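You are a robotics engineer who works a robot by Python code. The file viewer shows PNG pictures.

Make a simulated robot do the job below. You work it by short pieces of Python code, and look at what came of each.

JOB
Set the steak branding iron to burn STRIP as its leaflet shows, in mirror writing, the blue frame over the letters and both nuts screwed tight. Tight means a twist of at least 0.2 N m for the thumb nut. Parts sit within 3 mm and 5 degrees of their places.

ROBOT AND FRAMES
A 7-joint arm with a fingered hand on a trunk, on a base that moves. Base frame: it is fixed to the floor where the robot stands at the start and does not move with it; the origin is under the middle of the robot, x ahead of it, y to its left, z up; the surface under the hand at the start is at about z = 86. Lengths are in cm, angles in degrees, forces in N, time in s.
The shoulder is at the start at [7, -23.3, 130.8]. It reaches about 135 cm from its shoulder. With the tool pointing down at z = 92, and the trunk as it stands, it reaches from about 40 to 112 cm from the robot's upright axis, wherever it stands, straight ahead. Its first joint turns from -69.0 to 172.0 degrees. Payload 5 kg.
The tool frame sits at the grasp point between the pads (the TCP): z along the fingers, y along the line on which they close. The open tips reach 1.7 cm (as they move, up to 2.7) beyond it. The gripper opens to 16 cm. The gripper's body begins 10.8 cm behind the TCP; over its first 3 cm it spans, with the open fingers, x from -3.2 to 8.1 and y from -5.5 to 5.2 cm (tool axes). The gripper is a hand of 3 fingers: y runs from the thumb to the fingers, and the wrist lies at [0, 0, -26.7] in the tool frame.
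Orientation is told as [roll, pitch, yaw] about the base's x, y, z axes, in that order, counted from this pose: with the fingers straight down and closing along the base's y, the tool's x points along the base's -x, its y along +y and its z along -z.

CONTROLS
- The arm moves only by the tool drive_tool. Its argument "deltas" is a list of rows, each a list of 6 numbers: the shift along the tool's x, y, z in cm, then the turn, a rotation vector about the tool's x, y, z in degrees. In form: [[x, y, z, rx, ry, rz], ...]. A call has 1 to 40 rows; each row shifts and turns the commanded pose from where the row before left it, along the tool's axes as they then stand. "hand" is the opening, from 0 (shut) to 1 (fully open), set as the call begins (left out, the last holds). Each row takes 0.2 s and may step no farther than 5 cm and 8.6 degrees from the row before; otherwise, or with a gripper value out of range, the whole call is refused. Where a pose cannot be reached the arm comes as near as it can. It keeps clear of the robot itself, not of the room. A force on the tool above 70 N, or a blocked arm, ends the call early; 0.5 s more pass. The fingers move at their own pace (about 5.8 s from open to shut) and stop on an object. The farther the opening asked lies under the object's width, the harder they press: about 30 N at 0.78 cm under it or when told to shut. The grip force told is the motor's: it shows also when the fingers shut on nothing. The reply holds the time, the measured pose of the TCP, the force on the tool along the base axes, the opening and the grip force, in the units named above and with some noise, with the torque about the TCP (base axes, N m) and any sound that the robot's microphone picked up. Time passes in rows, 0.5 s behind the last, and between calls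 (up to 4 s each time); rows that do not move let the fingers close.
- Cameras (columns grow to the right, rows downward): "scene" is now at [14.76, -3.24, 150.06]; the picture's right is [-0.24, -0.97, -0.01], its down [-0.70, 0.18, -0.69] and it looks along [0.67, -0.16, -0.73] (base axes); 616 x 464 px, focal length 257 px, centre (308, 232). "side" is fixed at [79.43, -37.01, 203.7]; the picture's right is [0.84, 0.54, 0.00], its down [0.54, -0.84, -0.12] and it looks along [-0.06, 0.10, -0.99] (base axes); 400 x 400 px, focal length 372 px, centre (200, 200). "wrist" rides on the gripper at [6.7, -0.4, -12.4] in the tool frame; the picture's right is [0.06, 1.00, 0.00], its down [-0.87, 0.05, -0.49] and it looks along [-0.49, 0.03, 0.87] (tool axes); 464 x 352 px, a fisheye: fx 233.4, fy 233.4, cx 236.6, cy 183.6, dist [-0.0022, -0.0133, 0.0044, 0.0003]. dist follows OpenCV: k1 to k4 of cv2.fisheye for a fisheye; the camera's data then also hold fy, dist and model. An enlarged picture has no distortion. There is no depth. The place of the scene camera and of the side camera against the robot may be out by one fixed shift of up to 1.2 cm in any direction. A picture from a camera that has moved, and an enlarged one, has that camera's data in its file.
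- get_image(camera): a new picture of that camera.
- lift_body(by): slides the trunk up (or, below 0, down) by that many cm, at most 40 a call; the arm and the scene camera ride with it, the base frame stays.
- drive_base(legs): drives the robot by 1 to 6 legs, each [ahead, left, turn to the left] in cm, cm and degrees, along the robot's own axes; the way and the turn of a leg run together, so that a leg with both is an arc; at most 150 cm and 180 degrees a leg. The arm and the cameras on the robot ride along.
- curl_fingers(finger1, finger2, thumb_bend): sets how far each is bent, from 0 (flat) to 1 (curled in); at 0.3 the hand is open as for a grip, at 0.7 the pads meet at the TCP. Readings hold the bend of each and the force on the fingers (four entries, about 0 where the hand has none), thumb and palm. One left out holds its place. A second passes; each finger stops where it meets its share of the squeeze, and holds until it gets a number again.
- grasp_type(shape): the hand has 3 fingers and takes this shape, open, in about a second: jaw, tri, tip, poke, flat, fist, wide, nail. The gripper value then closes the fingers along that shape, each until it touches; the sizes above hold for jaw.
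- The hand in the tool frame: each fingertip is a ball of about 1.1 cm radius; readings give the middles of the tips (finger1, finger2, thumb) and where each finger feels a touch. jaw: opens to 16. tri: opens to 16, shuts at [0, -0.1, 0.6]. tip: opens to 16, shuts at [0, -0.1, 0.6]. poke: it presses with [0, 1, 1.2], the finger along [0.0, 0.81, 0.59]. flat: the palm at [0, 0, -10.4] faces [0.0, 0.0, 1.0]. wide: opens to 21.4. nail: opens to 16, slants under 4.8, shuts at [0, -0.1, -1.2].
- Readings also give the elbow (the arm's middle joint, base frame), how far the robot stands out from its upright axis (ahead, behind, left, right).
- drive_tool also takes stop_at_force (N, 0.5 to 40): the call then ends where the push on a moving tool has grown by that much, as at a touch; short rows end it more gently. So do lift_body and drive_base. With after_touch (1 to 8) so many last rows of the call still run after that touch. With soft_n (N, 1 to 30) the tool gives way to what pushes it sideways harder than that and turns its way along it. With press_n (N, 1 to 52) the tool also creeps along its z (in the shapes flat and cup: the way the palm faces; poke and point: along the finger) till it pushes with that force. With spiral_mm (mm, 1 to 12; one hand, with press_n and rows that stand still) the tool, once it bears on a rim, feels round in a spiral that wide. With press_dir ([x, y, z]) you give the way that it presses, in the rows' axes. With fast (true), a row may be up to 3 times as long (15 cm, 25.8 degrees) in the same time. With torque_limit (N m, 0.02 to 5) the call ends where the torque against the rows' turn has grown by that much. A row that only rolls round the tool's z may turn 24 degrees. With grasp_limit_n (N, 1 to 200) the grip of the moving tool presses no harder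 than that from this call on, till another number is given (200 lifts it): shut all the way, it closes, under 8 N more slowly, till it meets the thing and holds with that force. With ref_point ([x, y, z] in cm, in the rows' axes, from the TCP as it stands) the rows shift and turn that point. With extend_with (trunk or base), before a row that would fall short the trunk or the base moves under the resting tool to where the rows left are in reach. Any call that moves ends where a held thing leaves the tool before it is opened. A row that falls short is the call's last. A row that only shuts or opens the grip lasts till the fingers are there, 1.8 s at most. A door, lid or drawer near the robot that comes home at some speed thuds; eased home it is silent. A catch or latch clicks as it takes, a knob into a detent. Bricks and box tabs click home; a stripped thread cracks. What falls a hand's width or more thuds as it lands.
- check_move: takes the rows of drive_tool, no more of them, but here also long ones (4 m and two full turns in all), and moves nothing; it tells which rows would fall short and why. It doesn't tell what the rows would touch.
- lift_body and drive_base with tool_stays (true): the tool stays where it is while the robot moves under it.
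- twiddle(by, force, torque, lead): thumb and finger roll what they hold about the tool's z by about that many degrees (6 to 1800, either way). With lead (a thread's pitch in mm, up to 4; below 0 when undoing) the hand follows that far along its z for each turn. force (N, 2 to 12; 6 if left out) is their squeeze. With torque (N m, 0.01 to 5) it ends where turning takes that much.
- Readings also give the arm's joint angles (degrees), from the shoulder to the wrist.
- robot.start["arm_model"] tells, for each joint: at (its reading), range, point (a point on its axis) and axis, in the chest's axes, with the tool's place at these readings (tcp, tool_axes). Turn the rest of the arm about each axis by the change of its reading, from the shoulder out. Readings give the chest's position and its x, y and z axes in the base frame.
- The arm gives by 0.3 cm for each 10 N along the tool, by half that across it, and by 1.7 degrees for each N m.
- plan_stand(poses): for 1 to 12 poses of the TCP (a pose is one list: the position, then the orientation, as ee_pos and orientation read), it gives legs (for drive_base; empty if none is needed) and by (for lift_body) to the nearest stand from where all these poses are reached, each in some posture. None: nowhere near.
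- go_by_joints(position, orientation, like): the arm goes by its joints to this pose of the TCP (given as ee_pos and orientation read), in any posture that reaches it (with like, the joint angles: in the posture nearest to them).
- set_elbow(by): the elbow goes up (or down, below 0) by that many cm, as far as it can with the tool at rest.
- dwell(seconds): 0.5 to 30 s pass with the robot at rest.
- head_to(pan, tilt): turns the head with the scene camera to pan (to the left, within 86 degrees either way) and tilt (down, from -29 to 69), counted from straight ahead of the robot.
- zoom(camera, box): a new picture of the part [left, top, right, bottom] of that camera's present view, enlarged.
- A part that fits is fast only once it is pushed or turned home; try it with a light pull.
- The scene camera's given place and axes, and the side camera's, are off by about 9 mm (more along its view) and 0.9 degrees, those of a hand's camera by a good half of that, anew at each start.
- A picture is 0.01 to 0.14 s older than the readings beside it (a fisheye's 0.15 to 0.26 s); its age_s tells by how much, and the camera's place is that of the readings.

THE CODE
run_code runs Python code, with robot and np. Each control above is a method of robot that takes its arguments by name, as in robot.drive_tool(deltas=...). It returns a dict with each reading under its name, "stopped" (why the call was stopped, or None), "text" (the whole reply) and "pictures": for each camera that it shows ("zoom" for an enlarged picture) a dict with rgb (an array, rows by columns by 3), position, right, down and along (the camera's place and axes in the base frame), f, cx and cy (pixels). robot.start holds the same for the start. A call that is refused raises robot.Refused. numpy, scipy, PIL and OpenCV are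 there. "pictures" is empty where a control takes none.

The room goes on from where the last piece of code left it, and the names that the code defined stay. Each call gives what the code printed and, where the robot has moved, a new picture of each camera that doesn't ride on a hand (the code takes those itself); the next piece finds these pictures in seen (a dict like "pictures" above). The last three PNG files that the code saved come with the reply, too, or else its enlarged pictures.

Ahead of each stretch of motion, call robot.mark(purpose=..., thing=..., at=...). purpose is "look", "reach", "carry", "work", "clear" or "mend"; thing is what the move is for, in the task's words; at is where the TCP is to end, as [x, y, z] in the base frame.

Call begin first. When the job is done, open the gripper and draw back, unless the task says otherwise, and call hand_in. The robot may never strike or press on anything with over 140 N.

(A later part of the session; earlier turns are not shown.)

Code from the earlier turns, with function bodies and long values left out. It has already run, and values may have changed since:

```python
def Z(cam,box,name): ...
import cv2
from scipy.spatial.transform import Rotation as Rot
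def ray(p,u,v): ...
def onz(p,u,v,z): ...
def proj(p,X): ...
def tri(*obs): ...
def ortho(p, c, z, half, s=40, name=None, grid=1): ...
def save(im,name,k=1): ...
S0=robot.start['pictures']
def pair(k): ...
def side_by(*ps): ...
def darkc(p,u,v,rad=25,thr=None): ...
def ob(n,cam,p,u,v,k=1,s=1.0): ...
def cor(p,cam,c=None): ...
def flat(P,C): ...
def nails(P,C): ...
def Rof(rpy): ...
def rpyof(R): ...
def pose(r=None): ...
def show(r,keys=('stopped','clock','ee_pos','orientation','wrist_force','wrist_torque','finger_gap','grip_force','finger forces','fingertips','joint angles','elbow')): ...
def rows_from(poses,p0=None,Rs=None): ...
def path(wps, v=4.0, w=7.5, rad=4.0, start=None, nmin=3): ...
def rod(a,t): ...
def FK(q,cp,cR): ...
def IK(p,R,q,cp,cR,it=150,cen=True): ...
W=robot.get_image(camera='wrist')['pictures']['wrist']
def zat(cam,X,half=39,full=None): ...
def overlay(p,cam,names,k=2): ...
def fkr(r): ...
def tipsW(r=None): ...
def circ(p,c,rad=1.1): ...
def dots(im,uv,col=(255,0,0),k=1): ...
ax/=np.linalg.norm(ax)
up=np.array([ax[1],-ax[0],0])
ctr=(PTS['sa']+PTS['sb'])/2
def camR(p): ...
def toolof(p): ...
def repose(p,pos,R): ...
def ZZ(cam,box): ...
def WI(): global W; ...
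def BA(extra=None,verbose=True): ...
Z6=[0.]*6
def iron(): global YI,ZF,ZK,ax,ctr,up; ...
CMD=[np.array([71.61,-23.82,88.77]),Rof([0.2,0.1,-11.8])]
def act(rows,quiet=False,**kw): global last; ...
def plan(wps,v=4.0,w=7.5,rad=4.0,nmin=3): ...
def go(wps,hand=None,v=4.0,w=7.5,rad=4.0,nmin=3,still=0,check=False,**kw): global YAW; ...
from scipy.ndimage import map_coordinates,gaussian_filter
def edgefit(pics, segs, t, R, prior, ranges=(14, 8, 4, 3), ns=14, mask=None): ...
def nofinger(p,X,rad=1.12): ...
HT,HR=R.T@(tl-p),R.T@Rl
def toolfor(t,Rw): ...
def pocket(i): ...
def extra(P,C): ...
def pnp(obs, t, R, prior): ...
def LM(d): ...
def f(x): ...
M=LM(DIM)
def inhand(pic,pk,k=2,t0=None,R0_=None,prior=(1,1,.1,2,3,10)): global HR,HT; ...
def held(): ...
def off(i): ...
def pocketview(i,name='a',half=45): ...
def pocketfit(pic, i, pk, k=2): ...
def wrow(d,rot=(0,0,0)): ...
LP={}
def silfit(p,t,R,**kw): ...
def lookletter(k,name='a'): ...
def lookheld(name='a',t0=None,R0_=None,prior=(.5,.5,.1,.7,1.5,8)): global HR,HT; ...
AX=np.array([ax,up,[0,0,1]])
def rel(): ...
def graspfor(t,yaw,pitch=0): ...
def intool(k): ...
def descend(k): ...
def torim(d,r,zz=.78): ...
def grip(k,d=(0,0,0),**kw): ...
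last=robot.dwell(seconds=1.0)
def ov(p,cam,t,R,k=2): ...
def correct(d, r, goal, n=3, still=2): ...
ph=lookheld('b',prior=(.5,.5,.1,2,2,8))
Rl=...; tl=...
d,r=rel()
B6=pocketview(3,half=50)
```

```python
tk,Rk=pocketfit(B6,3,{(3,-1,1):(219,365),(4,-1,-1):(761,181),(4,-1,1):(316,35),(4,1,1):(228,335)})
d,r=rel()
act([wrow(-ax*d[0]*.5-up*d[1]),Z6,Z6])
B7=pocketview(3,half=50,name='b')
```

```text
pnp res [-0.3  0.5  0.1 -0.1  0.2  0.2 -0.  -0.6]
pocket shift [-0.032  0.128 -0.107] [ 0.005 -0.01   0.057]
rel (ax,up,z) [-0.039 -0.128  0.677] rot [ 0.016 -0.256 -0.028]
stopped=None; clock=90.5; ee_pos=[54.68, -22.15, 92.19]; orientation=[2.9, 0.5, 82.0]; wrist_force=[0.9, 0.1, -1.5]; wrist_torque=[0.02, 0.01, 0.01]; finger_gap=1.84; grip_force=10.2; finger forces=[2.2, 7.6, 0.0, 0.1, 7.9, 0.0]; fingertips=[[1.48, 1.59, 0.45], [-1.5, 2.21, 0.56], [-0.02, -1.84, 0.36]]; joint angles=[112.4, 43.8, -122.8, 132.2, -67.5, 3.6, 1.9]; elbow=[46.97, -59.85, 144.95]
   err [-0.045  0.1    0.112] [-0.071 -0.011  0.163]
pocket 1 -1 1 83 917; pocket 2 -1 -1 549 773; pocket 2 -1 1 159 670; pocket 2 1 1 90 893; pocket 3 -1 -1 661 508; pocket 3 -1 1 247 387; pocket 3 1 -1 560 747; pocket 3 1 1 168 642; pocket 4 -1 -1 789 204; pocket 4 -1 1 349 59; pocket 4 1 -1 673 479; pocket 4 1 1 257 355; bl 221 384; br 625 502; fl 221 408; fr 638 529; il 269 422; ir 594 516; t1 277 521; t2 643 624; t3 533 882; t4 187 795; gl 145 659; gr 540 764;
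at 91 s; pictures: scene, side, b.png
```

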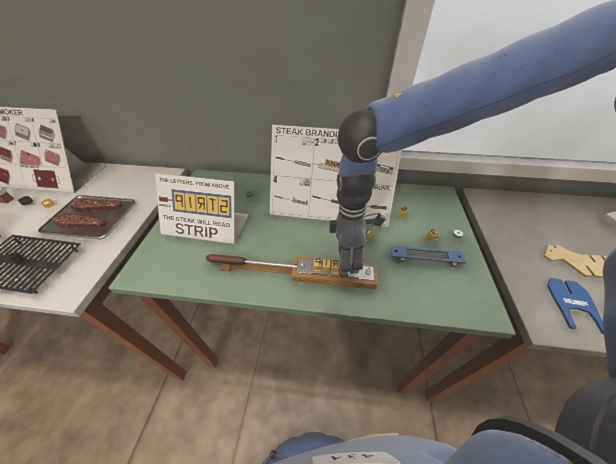

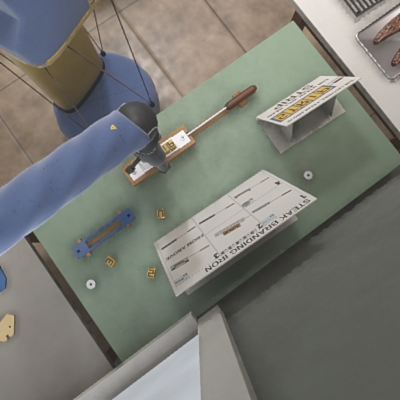

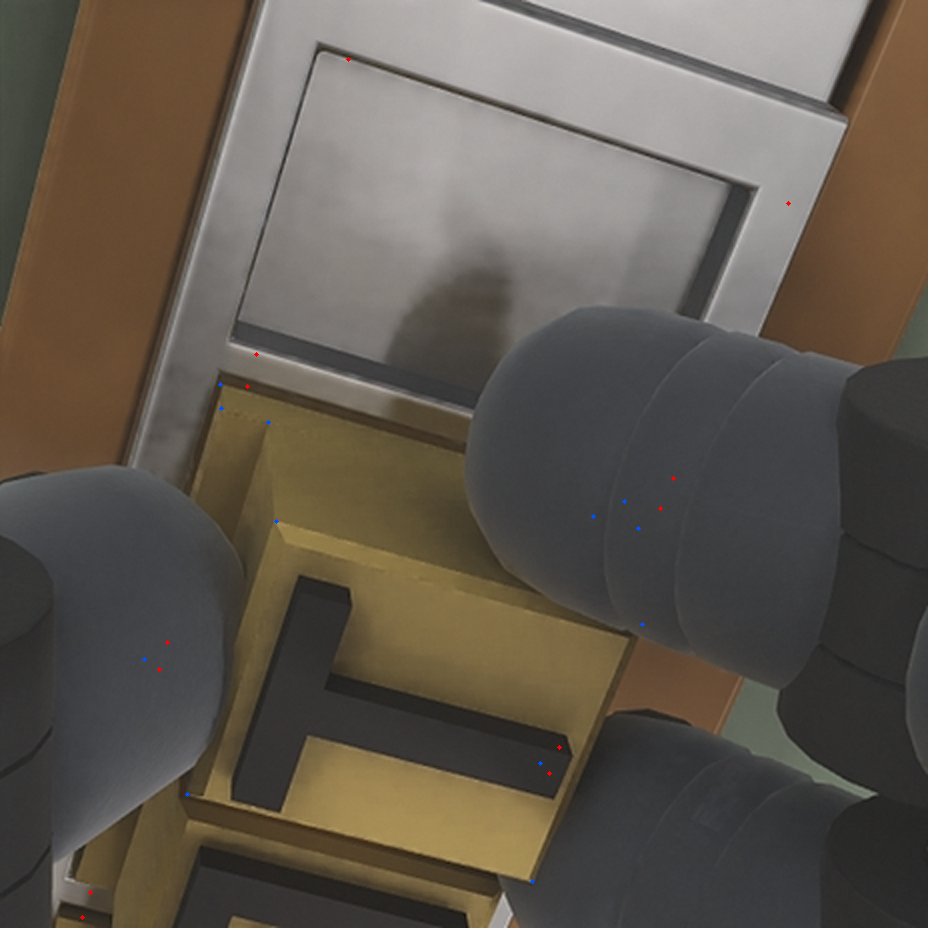

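```python
tk,Rk=pocketfit(B7,3,{(3,-1,1):(220,371),(4,-1,-1):(759,187),(4,-1,1):(318,42),(4,1,1):(229,341)})
d,r=rel()
if np.abs(d[:2]).max()<.06:
    act([wrow([0,0,-.12])]*9,stop_at_force=4)
    B6=pocketview(3,half=50)
```

```text
pnp res [-0.3  0.3  0.3 -0.1  0.   0.5  0.  -0.7]
pocket shift [-0.034  0.227 -0.071] [-0.013 -0.03   0.111]
rel (ax,up,z) [-0.001  0.028  0.721] rot [ 0.003 -0.232 -0.082]
stopped=stopped in row 6: the force on the tool changed by as much as was asked; the commanded pose now lies on the row's line, as far along as the tool got; clock=92.2; ee_pos=[54.71, -22.09, 91.95]; orientation=[2.9, 0.5, 82.0]; wrist_force=[-1.4, -0.1, -2.5]; wrist_torque=[-0.03, 0.01, 0.03]; finger_gap=1.84; grip_force=10.4; finger forces=[1.9, 8.6, 0.1, 0.0, 8.0, 0.1]; fingertips=[[1.57, 1.71, 0.47], [-1.5, 2.21, 0.56], [-0.02, -1.84, 0.36]]; joint angles=[112.0, 43.8, -122.8, 132.0, -67.5, 3.3, 1.8]; elbow=[47.45, -59.97, 144.84]
   err [0. 0. 0.] [0. 0. 0.]
pocket 1 -1 1 75 909; pocket 2 -1 -1 549 763; pocket 2 -1 1 153 658; pocket 2 1 1 82 885; pocket 3 -1 -1 663 494; pocket 3 -1 1 242 371; pocket 3 1 -1 560 737; pocket 3 1 1 162 630; pocket 4 -1 -1 794 184; pocket 4 -1 1 346 37; pocket 4 1 -1 676 464; pocket 4 1 1 252 338; bl 212 366; br 617 484; fl 213 390; fr 630 511; il 260 404; ir 586 499; t1 268 504; t2 635 607; t3 525 865; t4 179 778; gl 136 642; gr 533 747;
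at 92 s; pictures: scene, side, a.png
```

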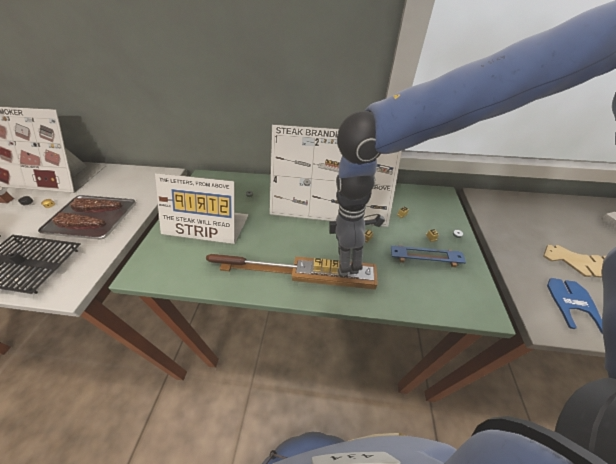

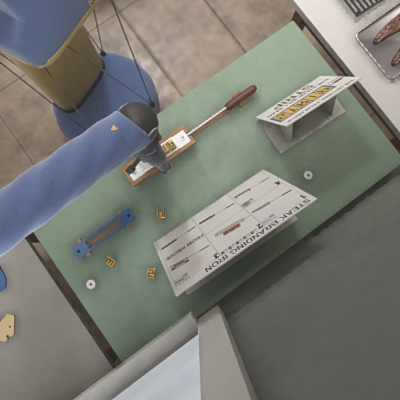

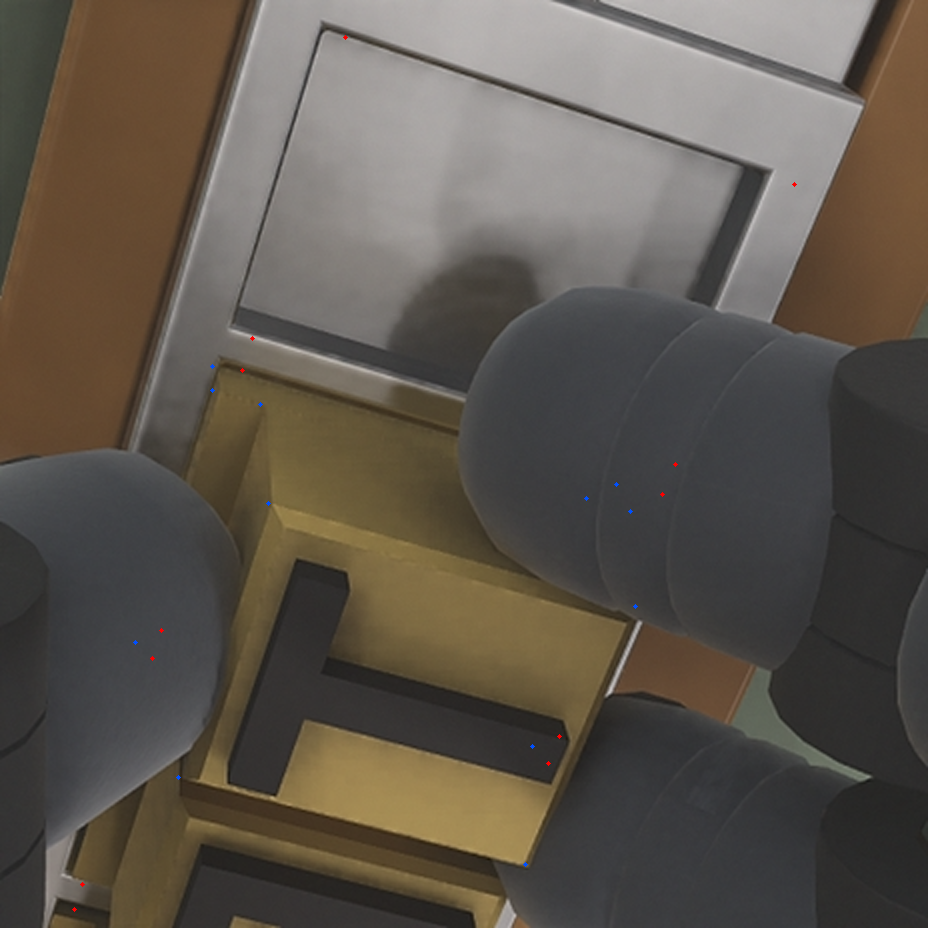

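```python
tk,Rk=pocketfit(B6,3,{(3,-1,1):(219,355),(4,-1,-1):(773,170),(4,-1,1):(322,22),(4,1,1):(229,326)})
d,r=rel()
act([wrow(-0.08*up),Z6]+[wrow([0,0,-.12])]*7,stop_at_force=5)
B6=pocketview(3,half=50)
```

```text
pnp res [ 0.2  1.  -0.2  0.1 -0.  -0.3  0.1 -0.8]
pocket shift [-0.047  0.195 -0.005] [ 0.016  0.031 -0.063]
rel (ax,up,z) [0.079 0.066 0.415] rot [ 0.049 -0.282  0.092]
stopped=stopped in row 9: the force on the tool changed by as much as was asked; the commanded pose now lies on the row's line, as far along as the tool got; clock=94.6; ee_pos=[54.76, -22.07, 91.36]; orientation=[2.9, 0.5, 82.0]; wrist_force=[-1.4, -0.5, -1.9]; wrist_torque=[-0.05, -0.02, -0.01]; finger_gap=1.84; grip_force=9.8; finger forces=[2.1, 8.4, 0.0, 0.1, 8.5, 0.1]; fingertips=[[1.57, 1.71, 0.47], [-1.5, 2.21, 0.56], [-0.02, -1.84, 0.36]]; joint angles=[111.4, 43.7, -122.8, 131.9, -67.4, 2.8, 1.8]; elbow=[47.57, -59.76, 144.59]
   err [0. 0. 0.] [0. 0. 0.]
pocket 2 -1 -1 546 795; pocket 2 -1 1 139 688; pocket 2 1 1 66 919; pocket 3 -1 -1 665 520; pocket 3 -1 1 232 393; pocket 3 1 -1 558 768; pocket 3 1 1 148 659; pocket 4 -1 -1 803 201; pocket 4 -1 1 340 49; pocket 4 1 -1 678 489; pocket 4 1 1 242 360; bl 194 366; br 598 484; fl 194 391; fr 611 511; il 242 404; ir 567 498; t1 250 504; t2 616 606; t3 506 864; t4 160 777; gl 118 642; gr 513 746;
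at 95 s; pictures: scene, side, a.png
```

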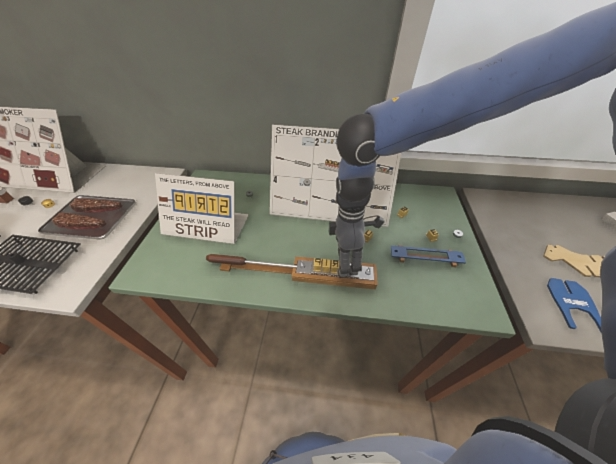

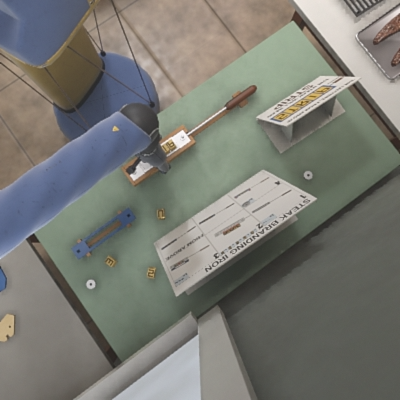

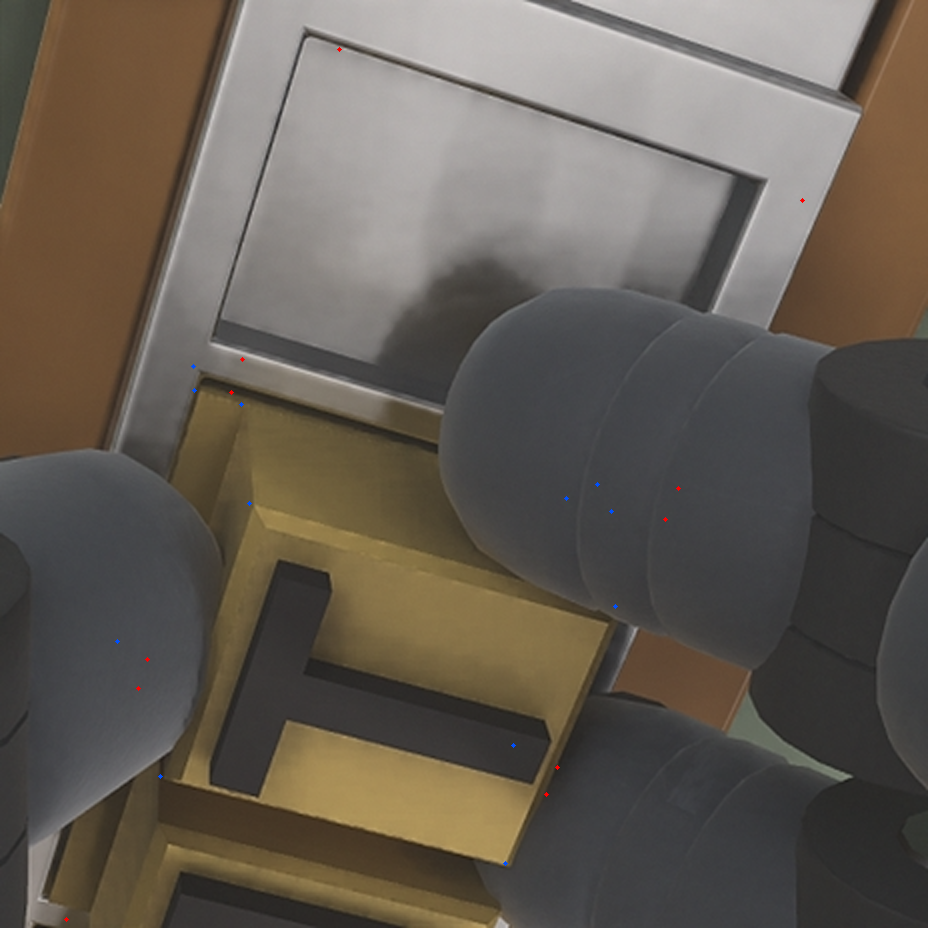

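```python
E1=zat('scene',np.array([68.6,-43.7,88]),40);E2=zat('side',np.array([68.6,-43.7,88]),28)
E3=zat('scene',np.array([82.3,-49.6,111]),40);E4=zat('side',np.array([82.3,-49.6,108]),28)
save(np.vstack([side_by(E1,E2),side_by(E3,E4)]),'a')
# knuckles from the wrist picture taken over P (opening 4.2 cm)
q=cor(repose(W,np.zeros(3),np.eye(3)),'wrist')
for n,uv,x in [('f1 distal',(675,294),2.6),('f1 mid',(789,364),2.65),('f2 distal',(647,392),-0.4),('th distal',(322,325),1.25),('th mid',(181,375),1.45)]:
    o,d_=ray(q,uv[0]/2,uv[1]/2);print(n,o+d_*(x-o[0])/d_[0])
```

```text
f1 distal [ 2.6    4.832 -1.336]
f1 mid [ 2.65   6.139 -5.072]
f2 distal [-0.4    4.738 -1.427]
th distal [ 1.25  -4.204 -2.016]
th mid [ 1.45  -6.437 -5.192]
at 95 s; pictures: a.png
```

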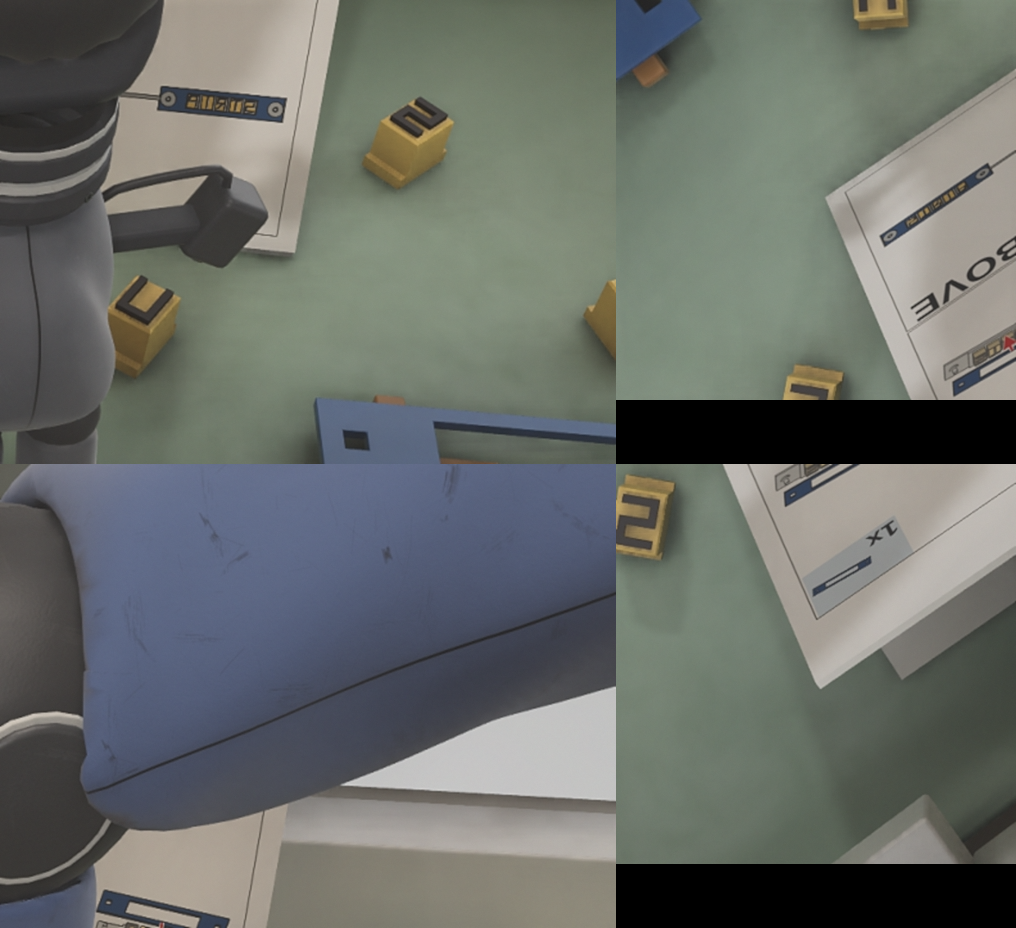

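```python
Lb=tri((cor(E1,'scene'),295,252),(cor(E2,'side'),210,198));print(Lb)
Lt=tri((cor(S0['scene'],'scene'),308+(565-195.9)*257.3/995,232+(72-452.4)*257.3/995),(cor(E4,'side'),203,220));print(Lt)
Lb,Lt=Lb[0],Lt[0];Lu=(Lt-Lb)/np.linalg.norm(Lt-Lb);Lw=np.cross([0,0,1],Lu);Lw/=np.linalg.norm(Lw);Ln=np.cross(Lw,Lu);print(Lu,Lw,Ln)
def dleaf(X):
    d=X-Lb;u=d@Lu;w=d@Lw;n=d@Ln
    return np.sqrt(np.maximum(0,np.maximum(-u,u-np.linalg.norm(Lt-Lb)))**2+np.maximum(0,np.maximum(-w,w-42))**2+np.maximum(0,np.maximum(-n,n-.5))**2)
def handpts(gap=4.2):
    P=[];o=(gap-4.2)/2
    th=np.linspace(0,2*np.pi,16,endpoint=False)
    def cyl(c,r,hw):
        for x in (-hw,0,hw): P.extend([(c[0]+x,c[1]+r*np.cos(t),c[2]+r*np.sin(t),0) for t in th])
    def cap(a,b,r): P.extend([tuple(np.array(a)+(np.array(b)-a)*s)+(r,) for s in np.linspace(0,1,12)])
    for x in (-1.5,1.5):
        J=[(x,3.15+o,.6),(x,4.8+o*.8,-1.4),(x,6.15+o*.5,-5.1),(x,3.4,-10.4)]
        for a_,b_,r in zip(J,J[1:],(1,1.05,1.25)): cap(a_,b_,r)
        cyl(J[1],1.05,1.1);cyl(J[2],1.2,1.2)
    J=[(0,-3.3-o,.5),(0,-4.3-o*.8,-2),(0,-6.5-o*.5,-5.2),(0,-4.2,-10.4)]
    for a_,b_,r in zip(J,J[1:],(1.1,1.2,1.4)): cap(a_,b_,r)
    for z in np.arange(-16.7,-10.5,.5): P.extend([(sx*1.5,sy*3.7,z,2.) for sx in(-1,0,1) for sy in(-1,-.5,0,.5,1)])
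    cap((0,0,-16),(0,0,-30),4.2);cap((0,0,-27),(0,0,-36),6.);cap((4,-.4,-13),(7.5,-.4,-13),2.)
    return np.array(P)
def clear(p,R,gap=4.2):
    H=handpts(gap);d=dleaf(p+H[:,:3]@R.T)-H[:,3];i=d.argmin();return round(d[i],2),H[i].round(1)
def Rtilt(yaw,pitch,roll): return Rof([roll,pitch,yaw])
tS,yS=LP['S']
for dl in (0,4):
  for pitch in (0,-8,-12,-16,-20):
    for roll in (0,5,10):
        R=Rof([roll,pitch,yS+dl]);g=tS+[0,0,2.0]+R@[0,-.08,-.55]
        print(dl,pitch,roll,clear(g,R,3.8),R[:,2].round(2))
```

```text
(array([ 68.766, -43.478,  86.625]), [0.005384819274762573, 0.005384819274744095])
(array([ 82.607, -49.495, 112.466]), [0.028542588286974903, 0.02854258828695518])
[ 0.463 -0.201  0.864] [ 0.399  0.917 -0.   ] [ 0.792 -0.344 -0.504]
0 0 0 (np.float64(-0.88), array([-1.5,  6.1, -5.1,  1.2])) [ 0.  0. -1.]
0 0 5 (np.float64(-0.63), array([-1.5,  6.1, -5.1,  1.2])) [-0.03  0.08 -1.  ]
0 0 10 (np.float64(-0.28), array([-1.5,  6.1, -5.1,  1.2])) [-0.07  0.16 -0.98]
0 -8 0 (np.float64(-0.09), array([-1.5,  5.8, -4.4,  1. ])) [ 0.13  0.05 -0.99]
0 -8 5 (np.float64(0.0), array([-2.7,  6.5, -4. ,  0. ])) [ 0.09  0.13 -0.99]
0 -8 10 (np.float64(0.23), array([-2.7,  6.5, -4. ,  0. ])) [ 0.06  0.21 -0.98]
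0 -12 0 (np.float64(0.07), array([-2.7,  6.1, -3.9,  0. ])) [ 0.19  0.08 -0.98]
0 -12 5 (np.float64(0.25), array([-2.7,  6.5, -4. ,  0. ])) [ 0.16  0.16 -0.97]
0 -12 10 (np.float64(0.58), array([-2.7,  6.5, -4. ,  0. ])) [ 0.12  0.24 -0.96]
0 -16 0 (np.float64(0.33), array([-2.7,  6.1, -3.9,  0. ])) [ 0.25  0.11 -0.96]
0 -16 5 (np.float64(0.65), array([-2.7,  6.5, -4. ,  0. ])) [ 0.22  0.19 -0.96]
0 -16 10 (np.float64(0.99), array([-2.7,  6.5, -4. ,  0. ])) [ 0.18  0.27 -0.95]
0 -20 0 (np.float64(0.65), array([-2.7,  6.1, -3.9,  0. ])) [ 0.31  0.13 -0.94]
0 -20 5 (np.float64(0.97), array([-2.6,  5.6, -1.8,  0. ])) [ 0.28  0.21 -0.94]
0 -20 10 (np.float64(1.06), array([-2.6,  5.7, -1.4,  0. ])) [ 0.24  0.29 -0.93]
4 0 0 (np.float64(-0.49), array([-1.5,  6.1, -5.1,  1.2])) [ 0.  0. -1.]
4 0 5 (np.float64(-0.31), array([-1.5,  6.1, -5.1,  1.2])) [-0.04  0.08 -1.  ]
4 0 10 (np.float64(-0.04), array([-1.5,  6.1, -5.1,  1.2])) [-0.08  0.15 -0.98]
4 -8 0 (np.float64(0.04), array([-2.7,  6.1, -3.9,  0. ])) [ 0.12  0.06 -0.99]
4 -8 5 (np.float64(0.26), array([-2.7,  6.5, -4. ,  0. ])) [ 0.08  0.14 -0.99]
4 -8 10 (np.float64(0.49), array([-2.7,  6.5, -4. ,  0. ])) [ 0.04  0.22 -0.98]
4 -12 0 (np.float64(0.32), array([-2.7,  6.1, -3.9,  0. ])) [ 0.19  0.09 -0.98]
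4 -12 5 (np.float64(0.64), array([-2.7,  6.5, -4. ,  0. ])) [ 0.14  0.17 -0.97]
4 -12 10 (np.float64(0.91), array([-2.7,  6.5, -4. ,  0. ])) [ 0.1   0.25 -0.96]
4 -16 0 (np.float64(0.67), array([-2.7,  6.1, -3.9,  0. ])) [ 0.25  0.13 -0.96]
4 -16 5 (np.float64(0.93), array([-2.6,  5.6, -1.8,  0. ])) [ 0.2   0.2  -0.96]
4 -16 10 (np.float64(1.02), array([-2.6,  5.7, -1.4,  0. ])) [ 0.16  0.28 -0.95]
4 -20 0 (np.float64(0.85), array([-2.6,  5.6, -1.8,  0. ])) [ 0.3   0.16 -0.94]
4 -20 5 (np.float64(0.93), array([-2.6,  5.7, -1.4,  0. ])) [ 0.26  0.23 -0.94]
4 -20 10 (np.float64(1.09), array([-2.6,  5.7, -1.4,  0. ])) [ 0.22  0.31 -0.93]
at 95 s; pictures: none, as the robot has not moved
```

```python
eS=[5,-12,yS+5]
def graspS():
    tS,yS=LP['S'];R=Rof(eS);return tS+Rof([0,0,yS])@np.array([0.02,2.1,-1.93])-R@np.array([0,2.15,.6])
g=graspS();R=Rof(eS);print(g,((g+np.array([[1.5,2.15,.6],[-1.5,2.15,.6],[0,-2.1,.5]])@R.T-tS)@Rof([0,0,yS])).round(2))
back=np.array([-.42,-.35,.84])
print([clear(g+back*s,R,3.7)[0] for s in (0,1,2,3,4,6,8,10,12)])
YAW=82.
wps=[(CMD[0]+[0,0,7],[2,0,YAW]),(g+back*12,eS),(g+back*3.5,eS)]
print(min(clear(p,R_,3.7)[0] for p,R_ in path(wps,rad=3.5,start=(CMD[0],rpyof(CMD[1])))))
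robot.mark(purpose='clear',thing='letter T',at=[float(x) for x in CMD[0]+[0,0,7]])
act([Z6],hand=3.7/16)
robot.mark(purpose='reach',thing='letter S',at=[float(x) for x in g])
go(wps,still=2,rad=3.5,check=True)
pl=lookletter('S')
save(side_by(zat('side',ctr,34),zat('scene',ctr,45)),'b');save(WI()['rgb'],'c',2)
```

```text
[ 73.302 -51.36   88.512] [[ 1.48  1.97 -1.62]
 [-1.44  2.23 -2.24]
 [-0.41 -2.12 -1.67]]
[np.float64(0.49), np.float64(0.92), np.float64(1.25), np.float64(1.74), np.float64(2.32), np.float64(3.64), np.float64(5.07), np.float64(6.57), np.float64(7.93)]
2.02
stopped=None; clock=96.0; ee_pos=[54.66, -22.07, 91.33]; orientation=[2.9, 0.5, 82.0]; wrist_force=[-0.8, 0.0, -1.4]; wrist_torque=[0.01, -0.01, 0.01]; finger_gap=3.78; grip_force=0.0; finger forces=[0.1, 0.0, 0.0, 0.0, 0.0, 0.1]; fingertips=[[1.52, 3.04, 0.58], [-1.53, 2.91, 0.58], [0.02, -2.94, 0.48]]; joint angles=[111.4, 43.7, -122.8, 131.9, -67.4, 2.7, 1.8]; elbow=[47.32, -59.74, 144.43]
   err [-0.1   0.   -0.03] [0. 0. 0.]
stopped=None; clock=99.5; ee_pos=[71.75, -52.62, 91.4]; orientation=[5.1, -11.9, 28.1]; wrist_force=[-0.7, 0.3, -0.3]; wrist_torque=[0.02, -0.01, -0.01]; finger_gap=3.79; grip_force=0.1; finger forces=[0.0, 0.0, 0.1, 0.0, 0.0, 0.0]; fingertips=[[1.48, 2.87, 0.67], [-1.53, 2.91, 0.58], [0.05, -3.08, 0.5]]; joint angles=[111.1, 70.3, -122.2, 103.6, -64.4, 7.9, 4.4]; elbow=[28.29, -75.18, 137.12]
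   err [-0.082 -0.035 -0.052] [0.039 0.134 0.043]
sil n 123 inl 104 [ 73.435 -51.311  86.108] [ 0.016 -0.004 23.425]
in tool [-1.382  0.036  3.653] [ 5.548 11.674  5.186] tips in letter [[3.66, 2.27, -4.58], [0.75, 2.54, -5.3], [1.71, -3.53, -4.53]]
at 99 s; pictures: scene, side, a.png, b.png, c.png
```

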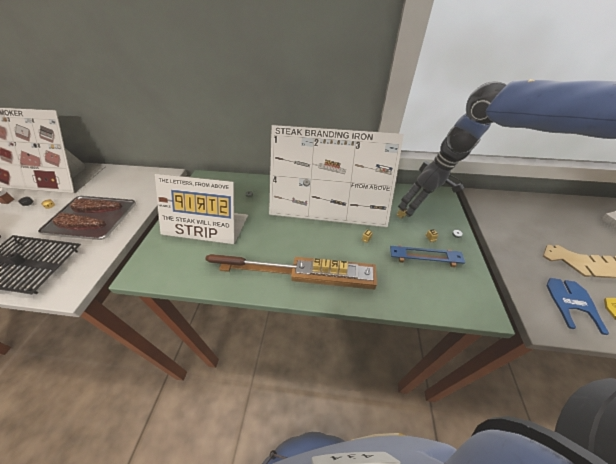

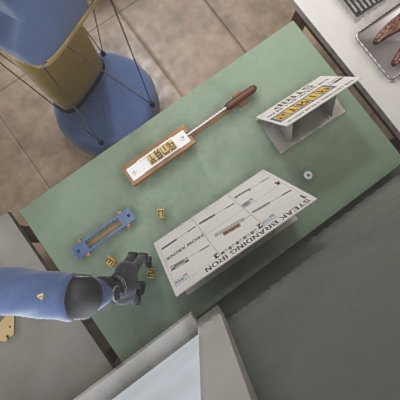

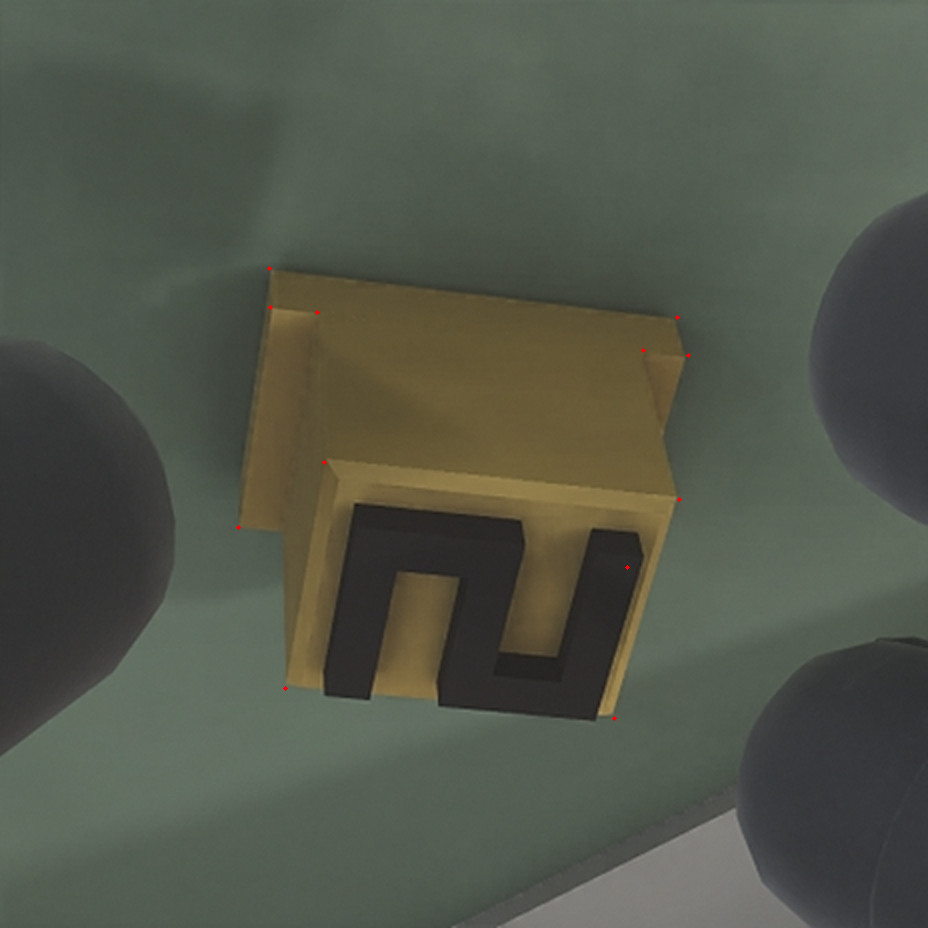

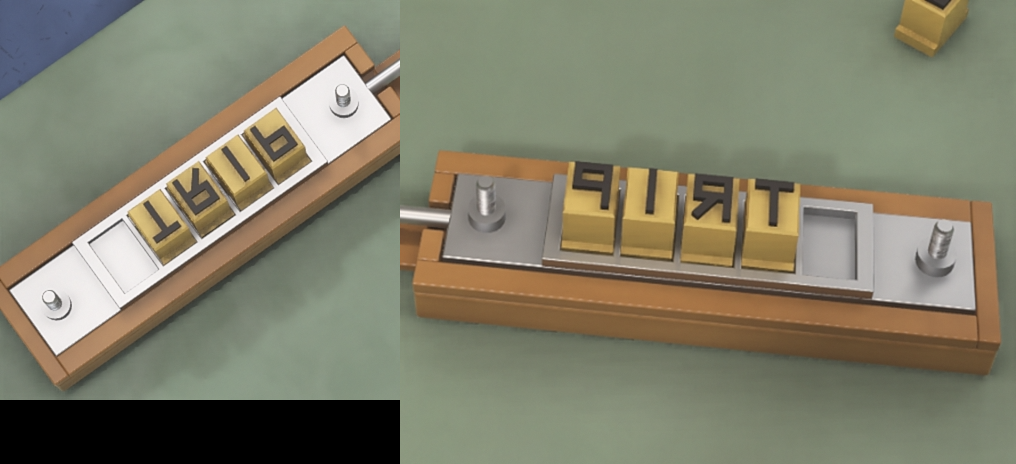

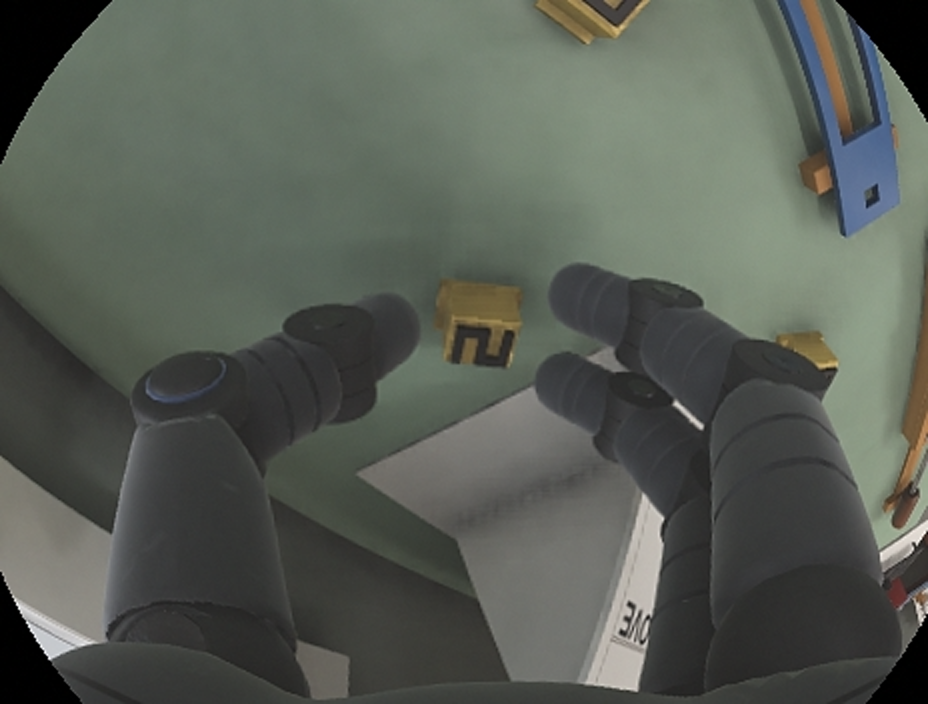

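```python
g=graspS();mv=g-pose()[0]-0.1*pose()[1][:,1];print(mv)
act([wrow(mv*s) for s in (.08,.15,.18,.18,.18,.15,.08)]+[Z6,Z6],stop_at_force=3)
pl=lookletter('S');print('to go',pose()[1].T@(graspS()-pose()[0]))
save(side_by(zat('side',np.array([72,-46,92]),28),zat('scene',np.array([72,-47,91]),35)),'b');save(WI()['rgb'],'c',2)
```

```text
[ 1.837  1.165 -2.97 ]
stopped=None; clock=101.6; ee_pos=[73.54, -51.37, 88.41]; orientation=[5.1, -11.9, 28.1]; wrist_force=[-0.4, 0.8, -0.3]; wrist_torque=[0.02, 0.0, 0.0]; finger_gap=3.79; grip_force=0.0; finger forces=[0.0, 0.0, 0.0, 0.1, 0.0, 0.1]; fingertips=[[1.48, 2.87, 0.67], [-1.53, 2.91, 0.58], [0.05, -3.08, 0.5]]; joint angles=[107.4, 67.6, -122.0, 101.3, -61.0, 7.2, 4.8]; elbow=[30.71, -74.19, 136.24]
   err [-0.129  0.051 -0.072] [0.039 0.134 0.043]
sil n 122 inl 95 [ 73.361 -51.321  86.027] [ 0.018 -0.    23.351]
in tool [0.207 0.098 0.338] [ 5.554 11.674  5.26 ] tips in letter [[1.46, 2.68, -1.67], [-1.46, 2.95, -2.39], [-0.51, -3.12, -1.62]]
to go [0.076 0.025 0.039]
at 102 s; pictures: scene, side, a.png, b.png, c.png
```

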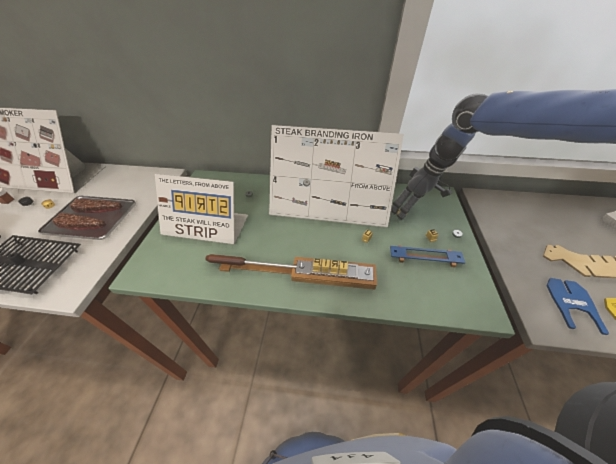

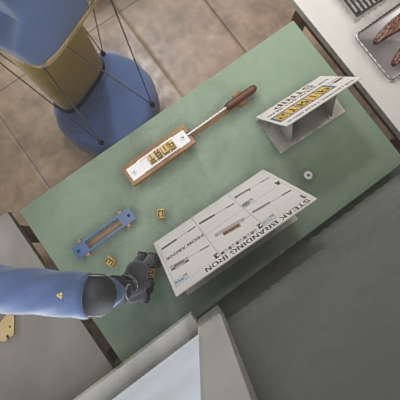

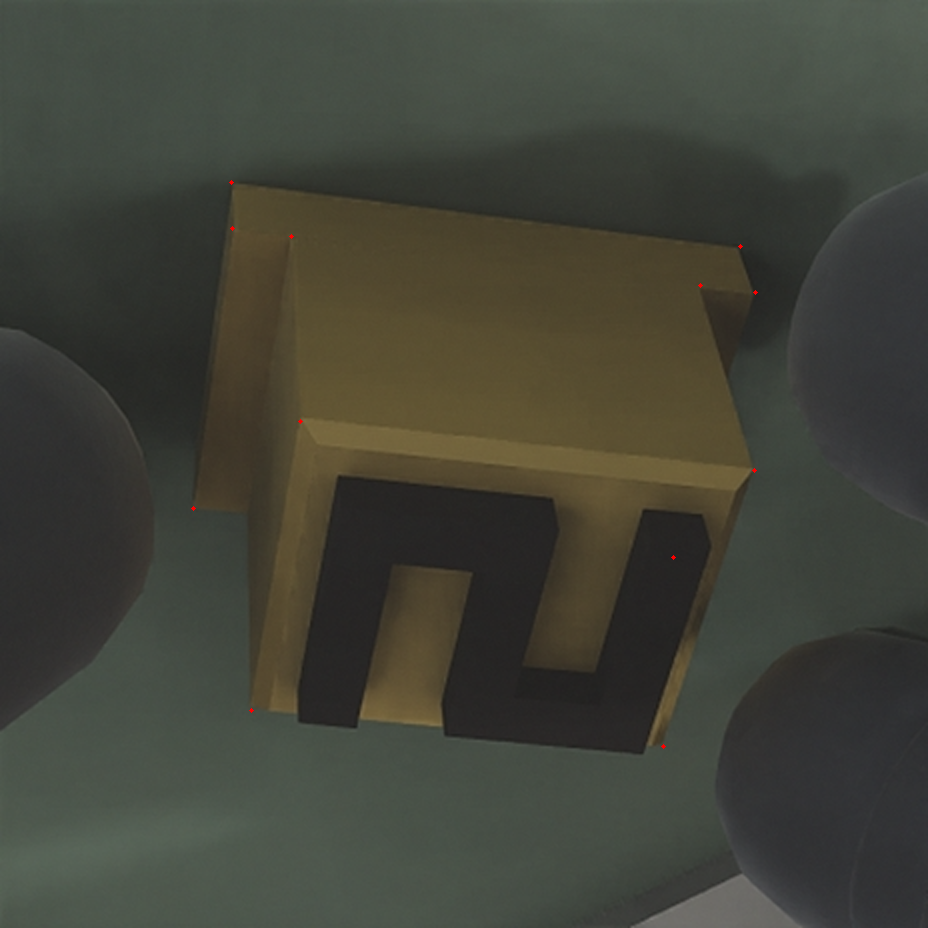

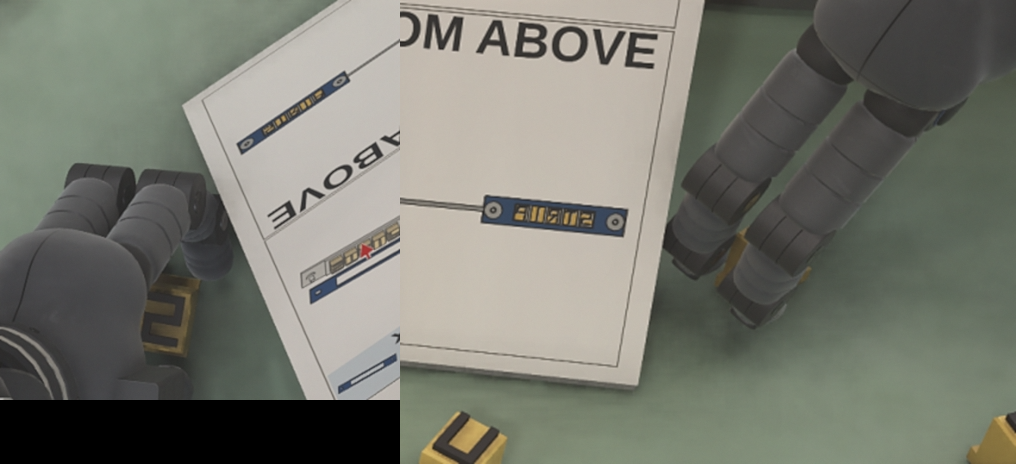

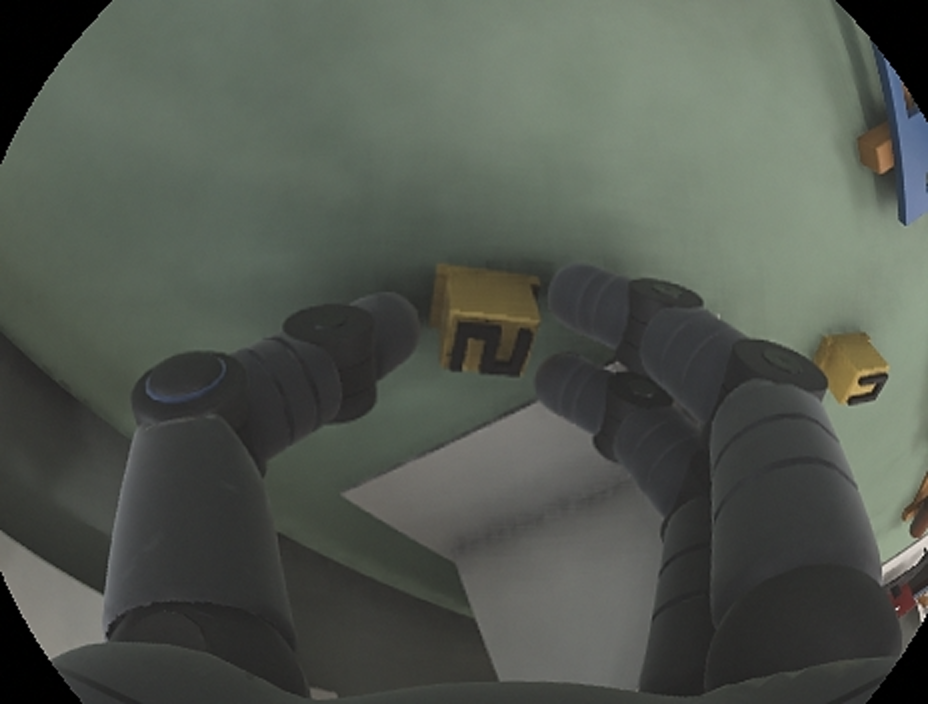

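```python
ph=grip('S',[0.05,0,0.03])
```

```text
stopped=None; clock=105.0; ee_pos=[73.54, -51.36, 88.4]; orientation=[5.1, -11.9, 28.1]; wrist_force=[0.0, 0.2, -0.6]; wrist_torque=[-0.02, 0.01, -0.03]; finger_gap=2.1; grip_force=10.2; finger forces=[5.2, 3.5, 0.0, 0.0, 7.8, 0.0]; fingertips=[[1.54, 2.15, 0.65], [-1.42, 1.88, 0.58], [0.05, -2.22, 0.5]]; joint angles=[107.4, 67.6, -122.0, 101.4, -61.0, 7.1, 4.8]; elbow=[30.71, -74.19, 136.24]
   err [-0.091  0.078 -0.042] [0.039 0.134 0.043]
[[1.44, 1.43, 0.68], [-0.8, 1.37, 0.32], [-0.03, -1.23, 0.51]]
sil n 85 inl 75 [ 73.352 -51.348  86.037] [ 0.136 -0.251 27.83 ]
in hand [ 0.644 -0.103  2.279] [ 4.976 11.628  0.801] tips [[1.26, 2.1, -1.6], [-1.64, 1.84, -2.24], [-0.27, -2.26, -1.68]]
at 105 s; pictures: scene, side, b.png
```

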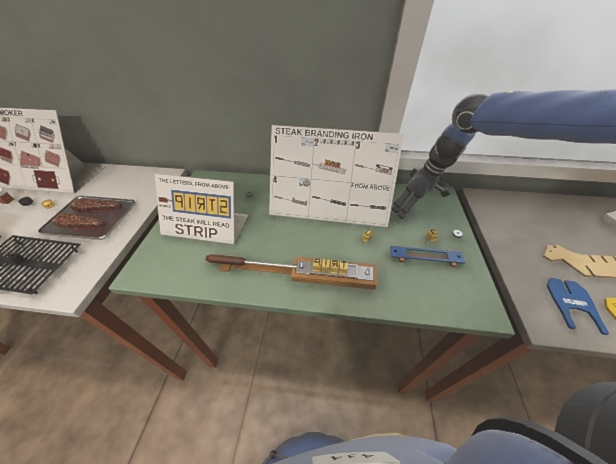

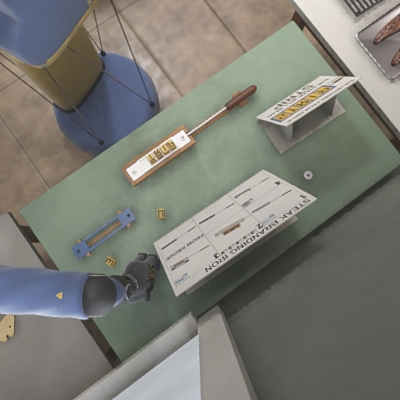

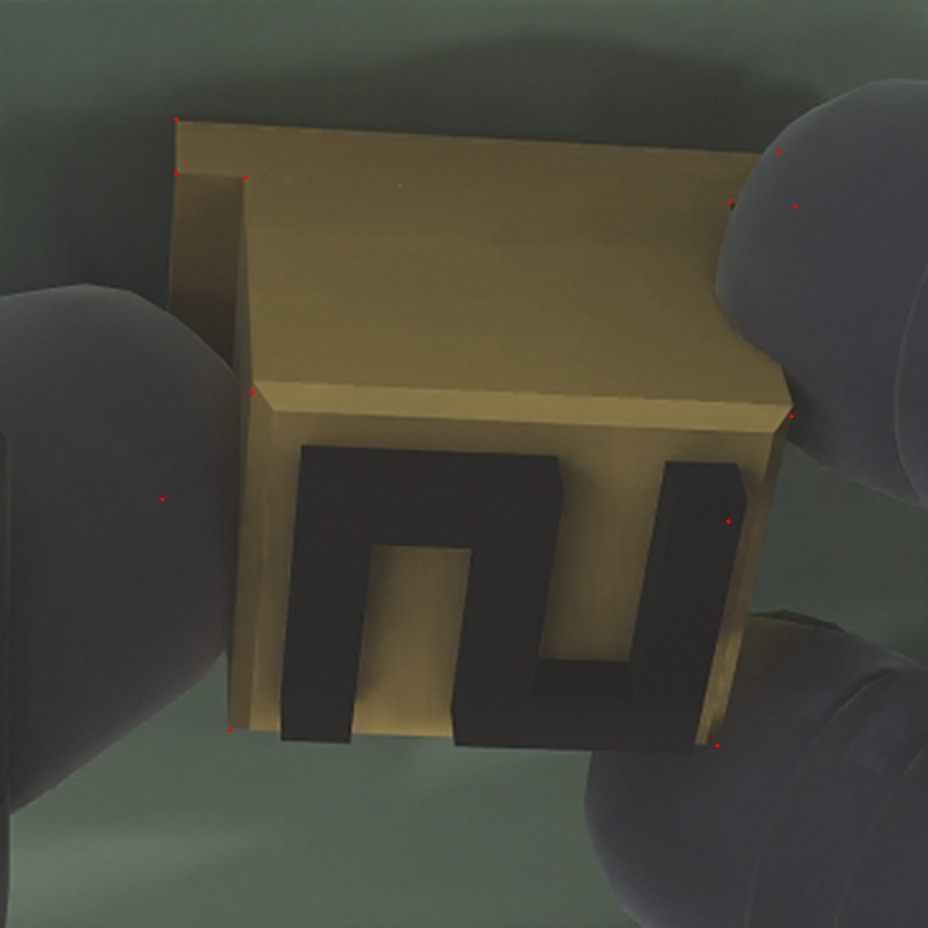

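```python
tl,Rl=inhand(ph,dict(bl=(177,121),fl=(177,173),il=(245,177),t1=(253,379),t2=(794,405),t3=(716,746),t4=(229,727)),t0=HT,R0_=HR,prior=(1,1,.15,2,3,10))
print(((tipsW()-tl)@Rl).round(2))
LP['S']=(tl,rpyof(Rl)[2])
robot.mark(purpose='mend',thing='letter S',at=[float(x) for x in CMD[0]+Rl[:,0]*.3])
act([Z6,Z6,Z6,wrow(Rl[:,0]*.15),wrow(Rl[:,0]*.15),Z6,Z6],hand=3.2/16)
pl=lookletter('S')
```

```text
pnp res [-0.1  0.4 -0.2 -0.3  0.5 -0.3  0.4 -0.1 -0.5  0.4  0.7 -0.5 -0.6  0.3]
letter [ 73.39  -51.335  86.046] [ 0.085 -2.227 27.386] in hand [ 0.603 -0.11   2.278] [5.091 9.634 1.146]
[[ 1.26  2.09 -1.64]
 [-1.66  1.85 -2.18]
 [-0.31 -2.25 -1.66]]
stopped=None; clock=107.2; ee_pos=[73.31, -51.54, 88.37]; orientation=[5.1, -11.9, 28.1]; wrist_force=[0.9, -0.3, 0.0]; wrist_torque=[0.0, 0.0, -0.01]; finger_gap=3.17; grip_force=0.1; finger forces=[0.0, 0.0, 0.0, 0.0, 0.0, 0.0]; fingertips=[[1.48, 2.73, 0.71], [-1.45, 2.64, 0.6], [0.03, -2.85, 0.46]]; joint angles=[107.5, 68.0, -121.9, 101.6, -61.2, 7.1, 4.7]; elbow=[30.38, -74.33, 135.95]
   err [-0.054  0.036 -0.061] [0.039 0.134 0.043]
sil n 140 inl 117 [ 73.316 -51.418  85.998] [ 0.019  0.001 29.894]
in tool [0.011 0.073 0.365] [ 4.876 11.972 -1.255] tips in letter [[1.33, 2.72, -1.61], [-1.51, 2.53, -2.31], [0.04, -2.9, -1.67]]
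at 107 s; pictures: scene, side, a.png
```

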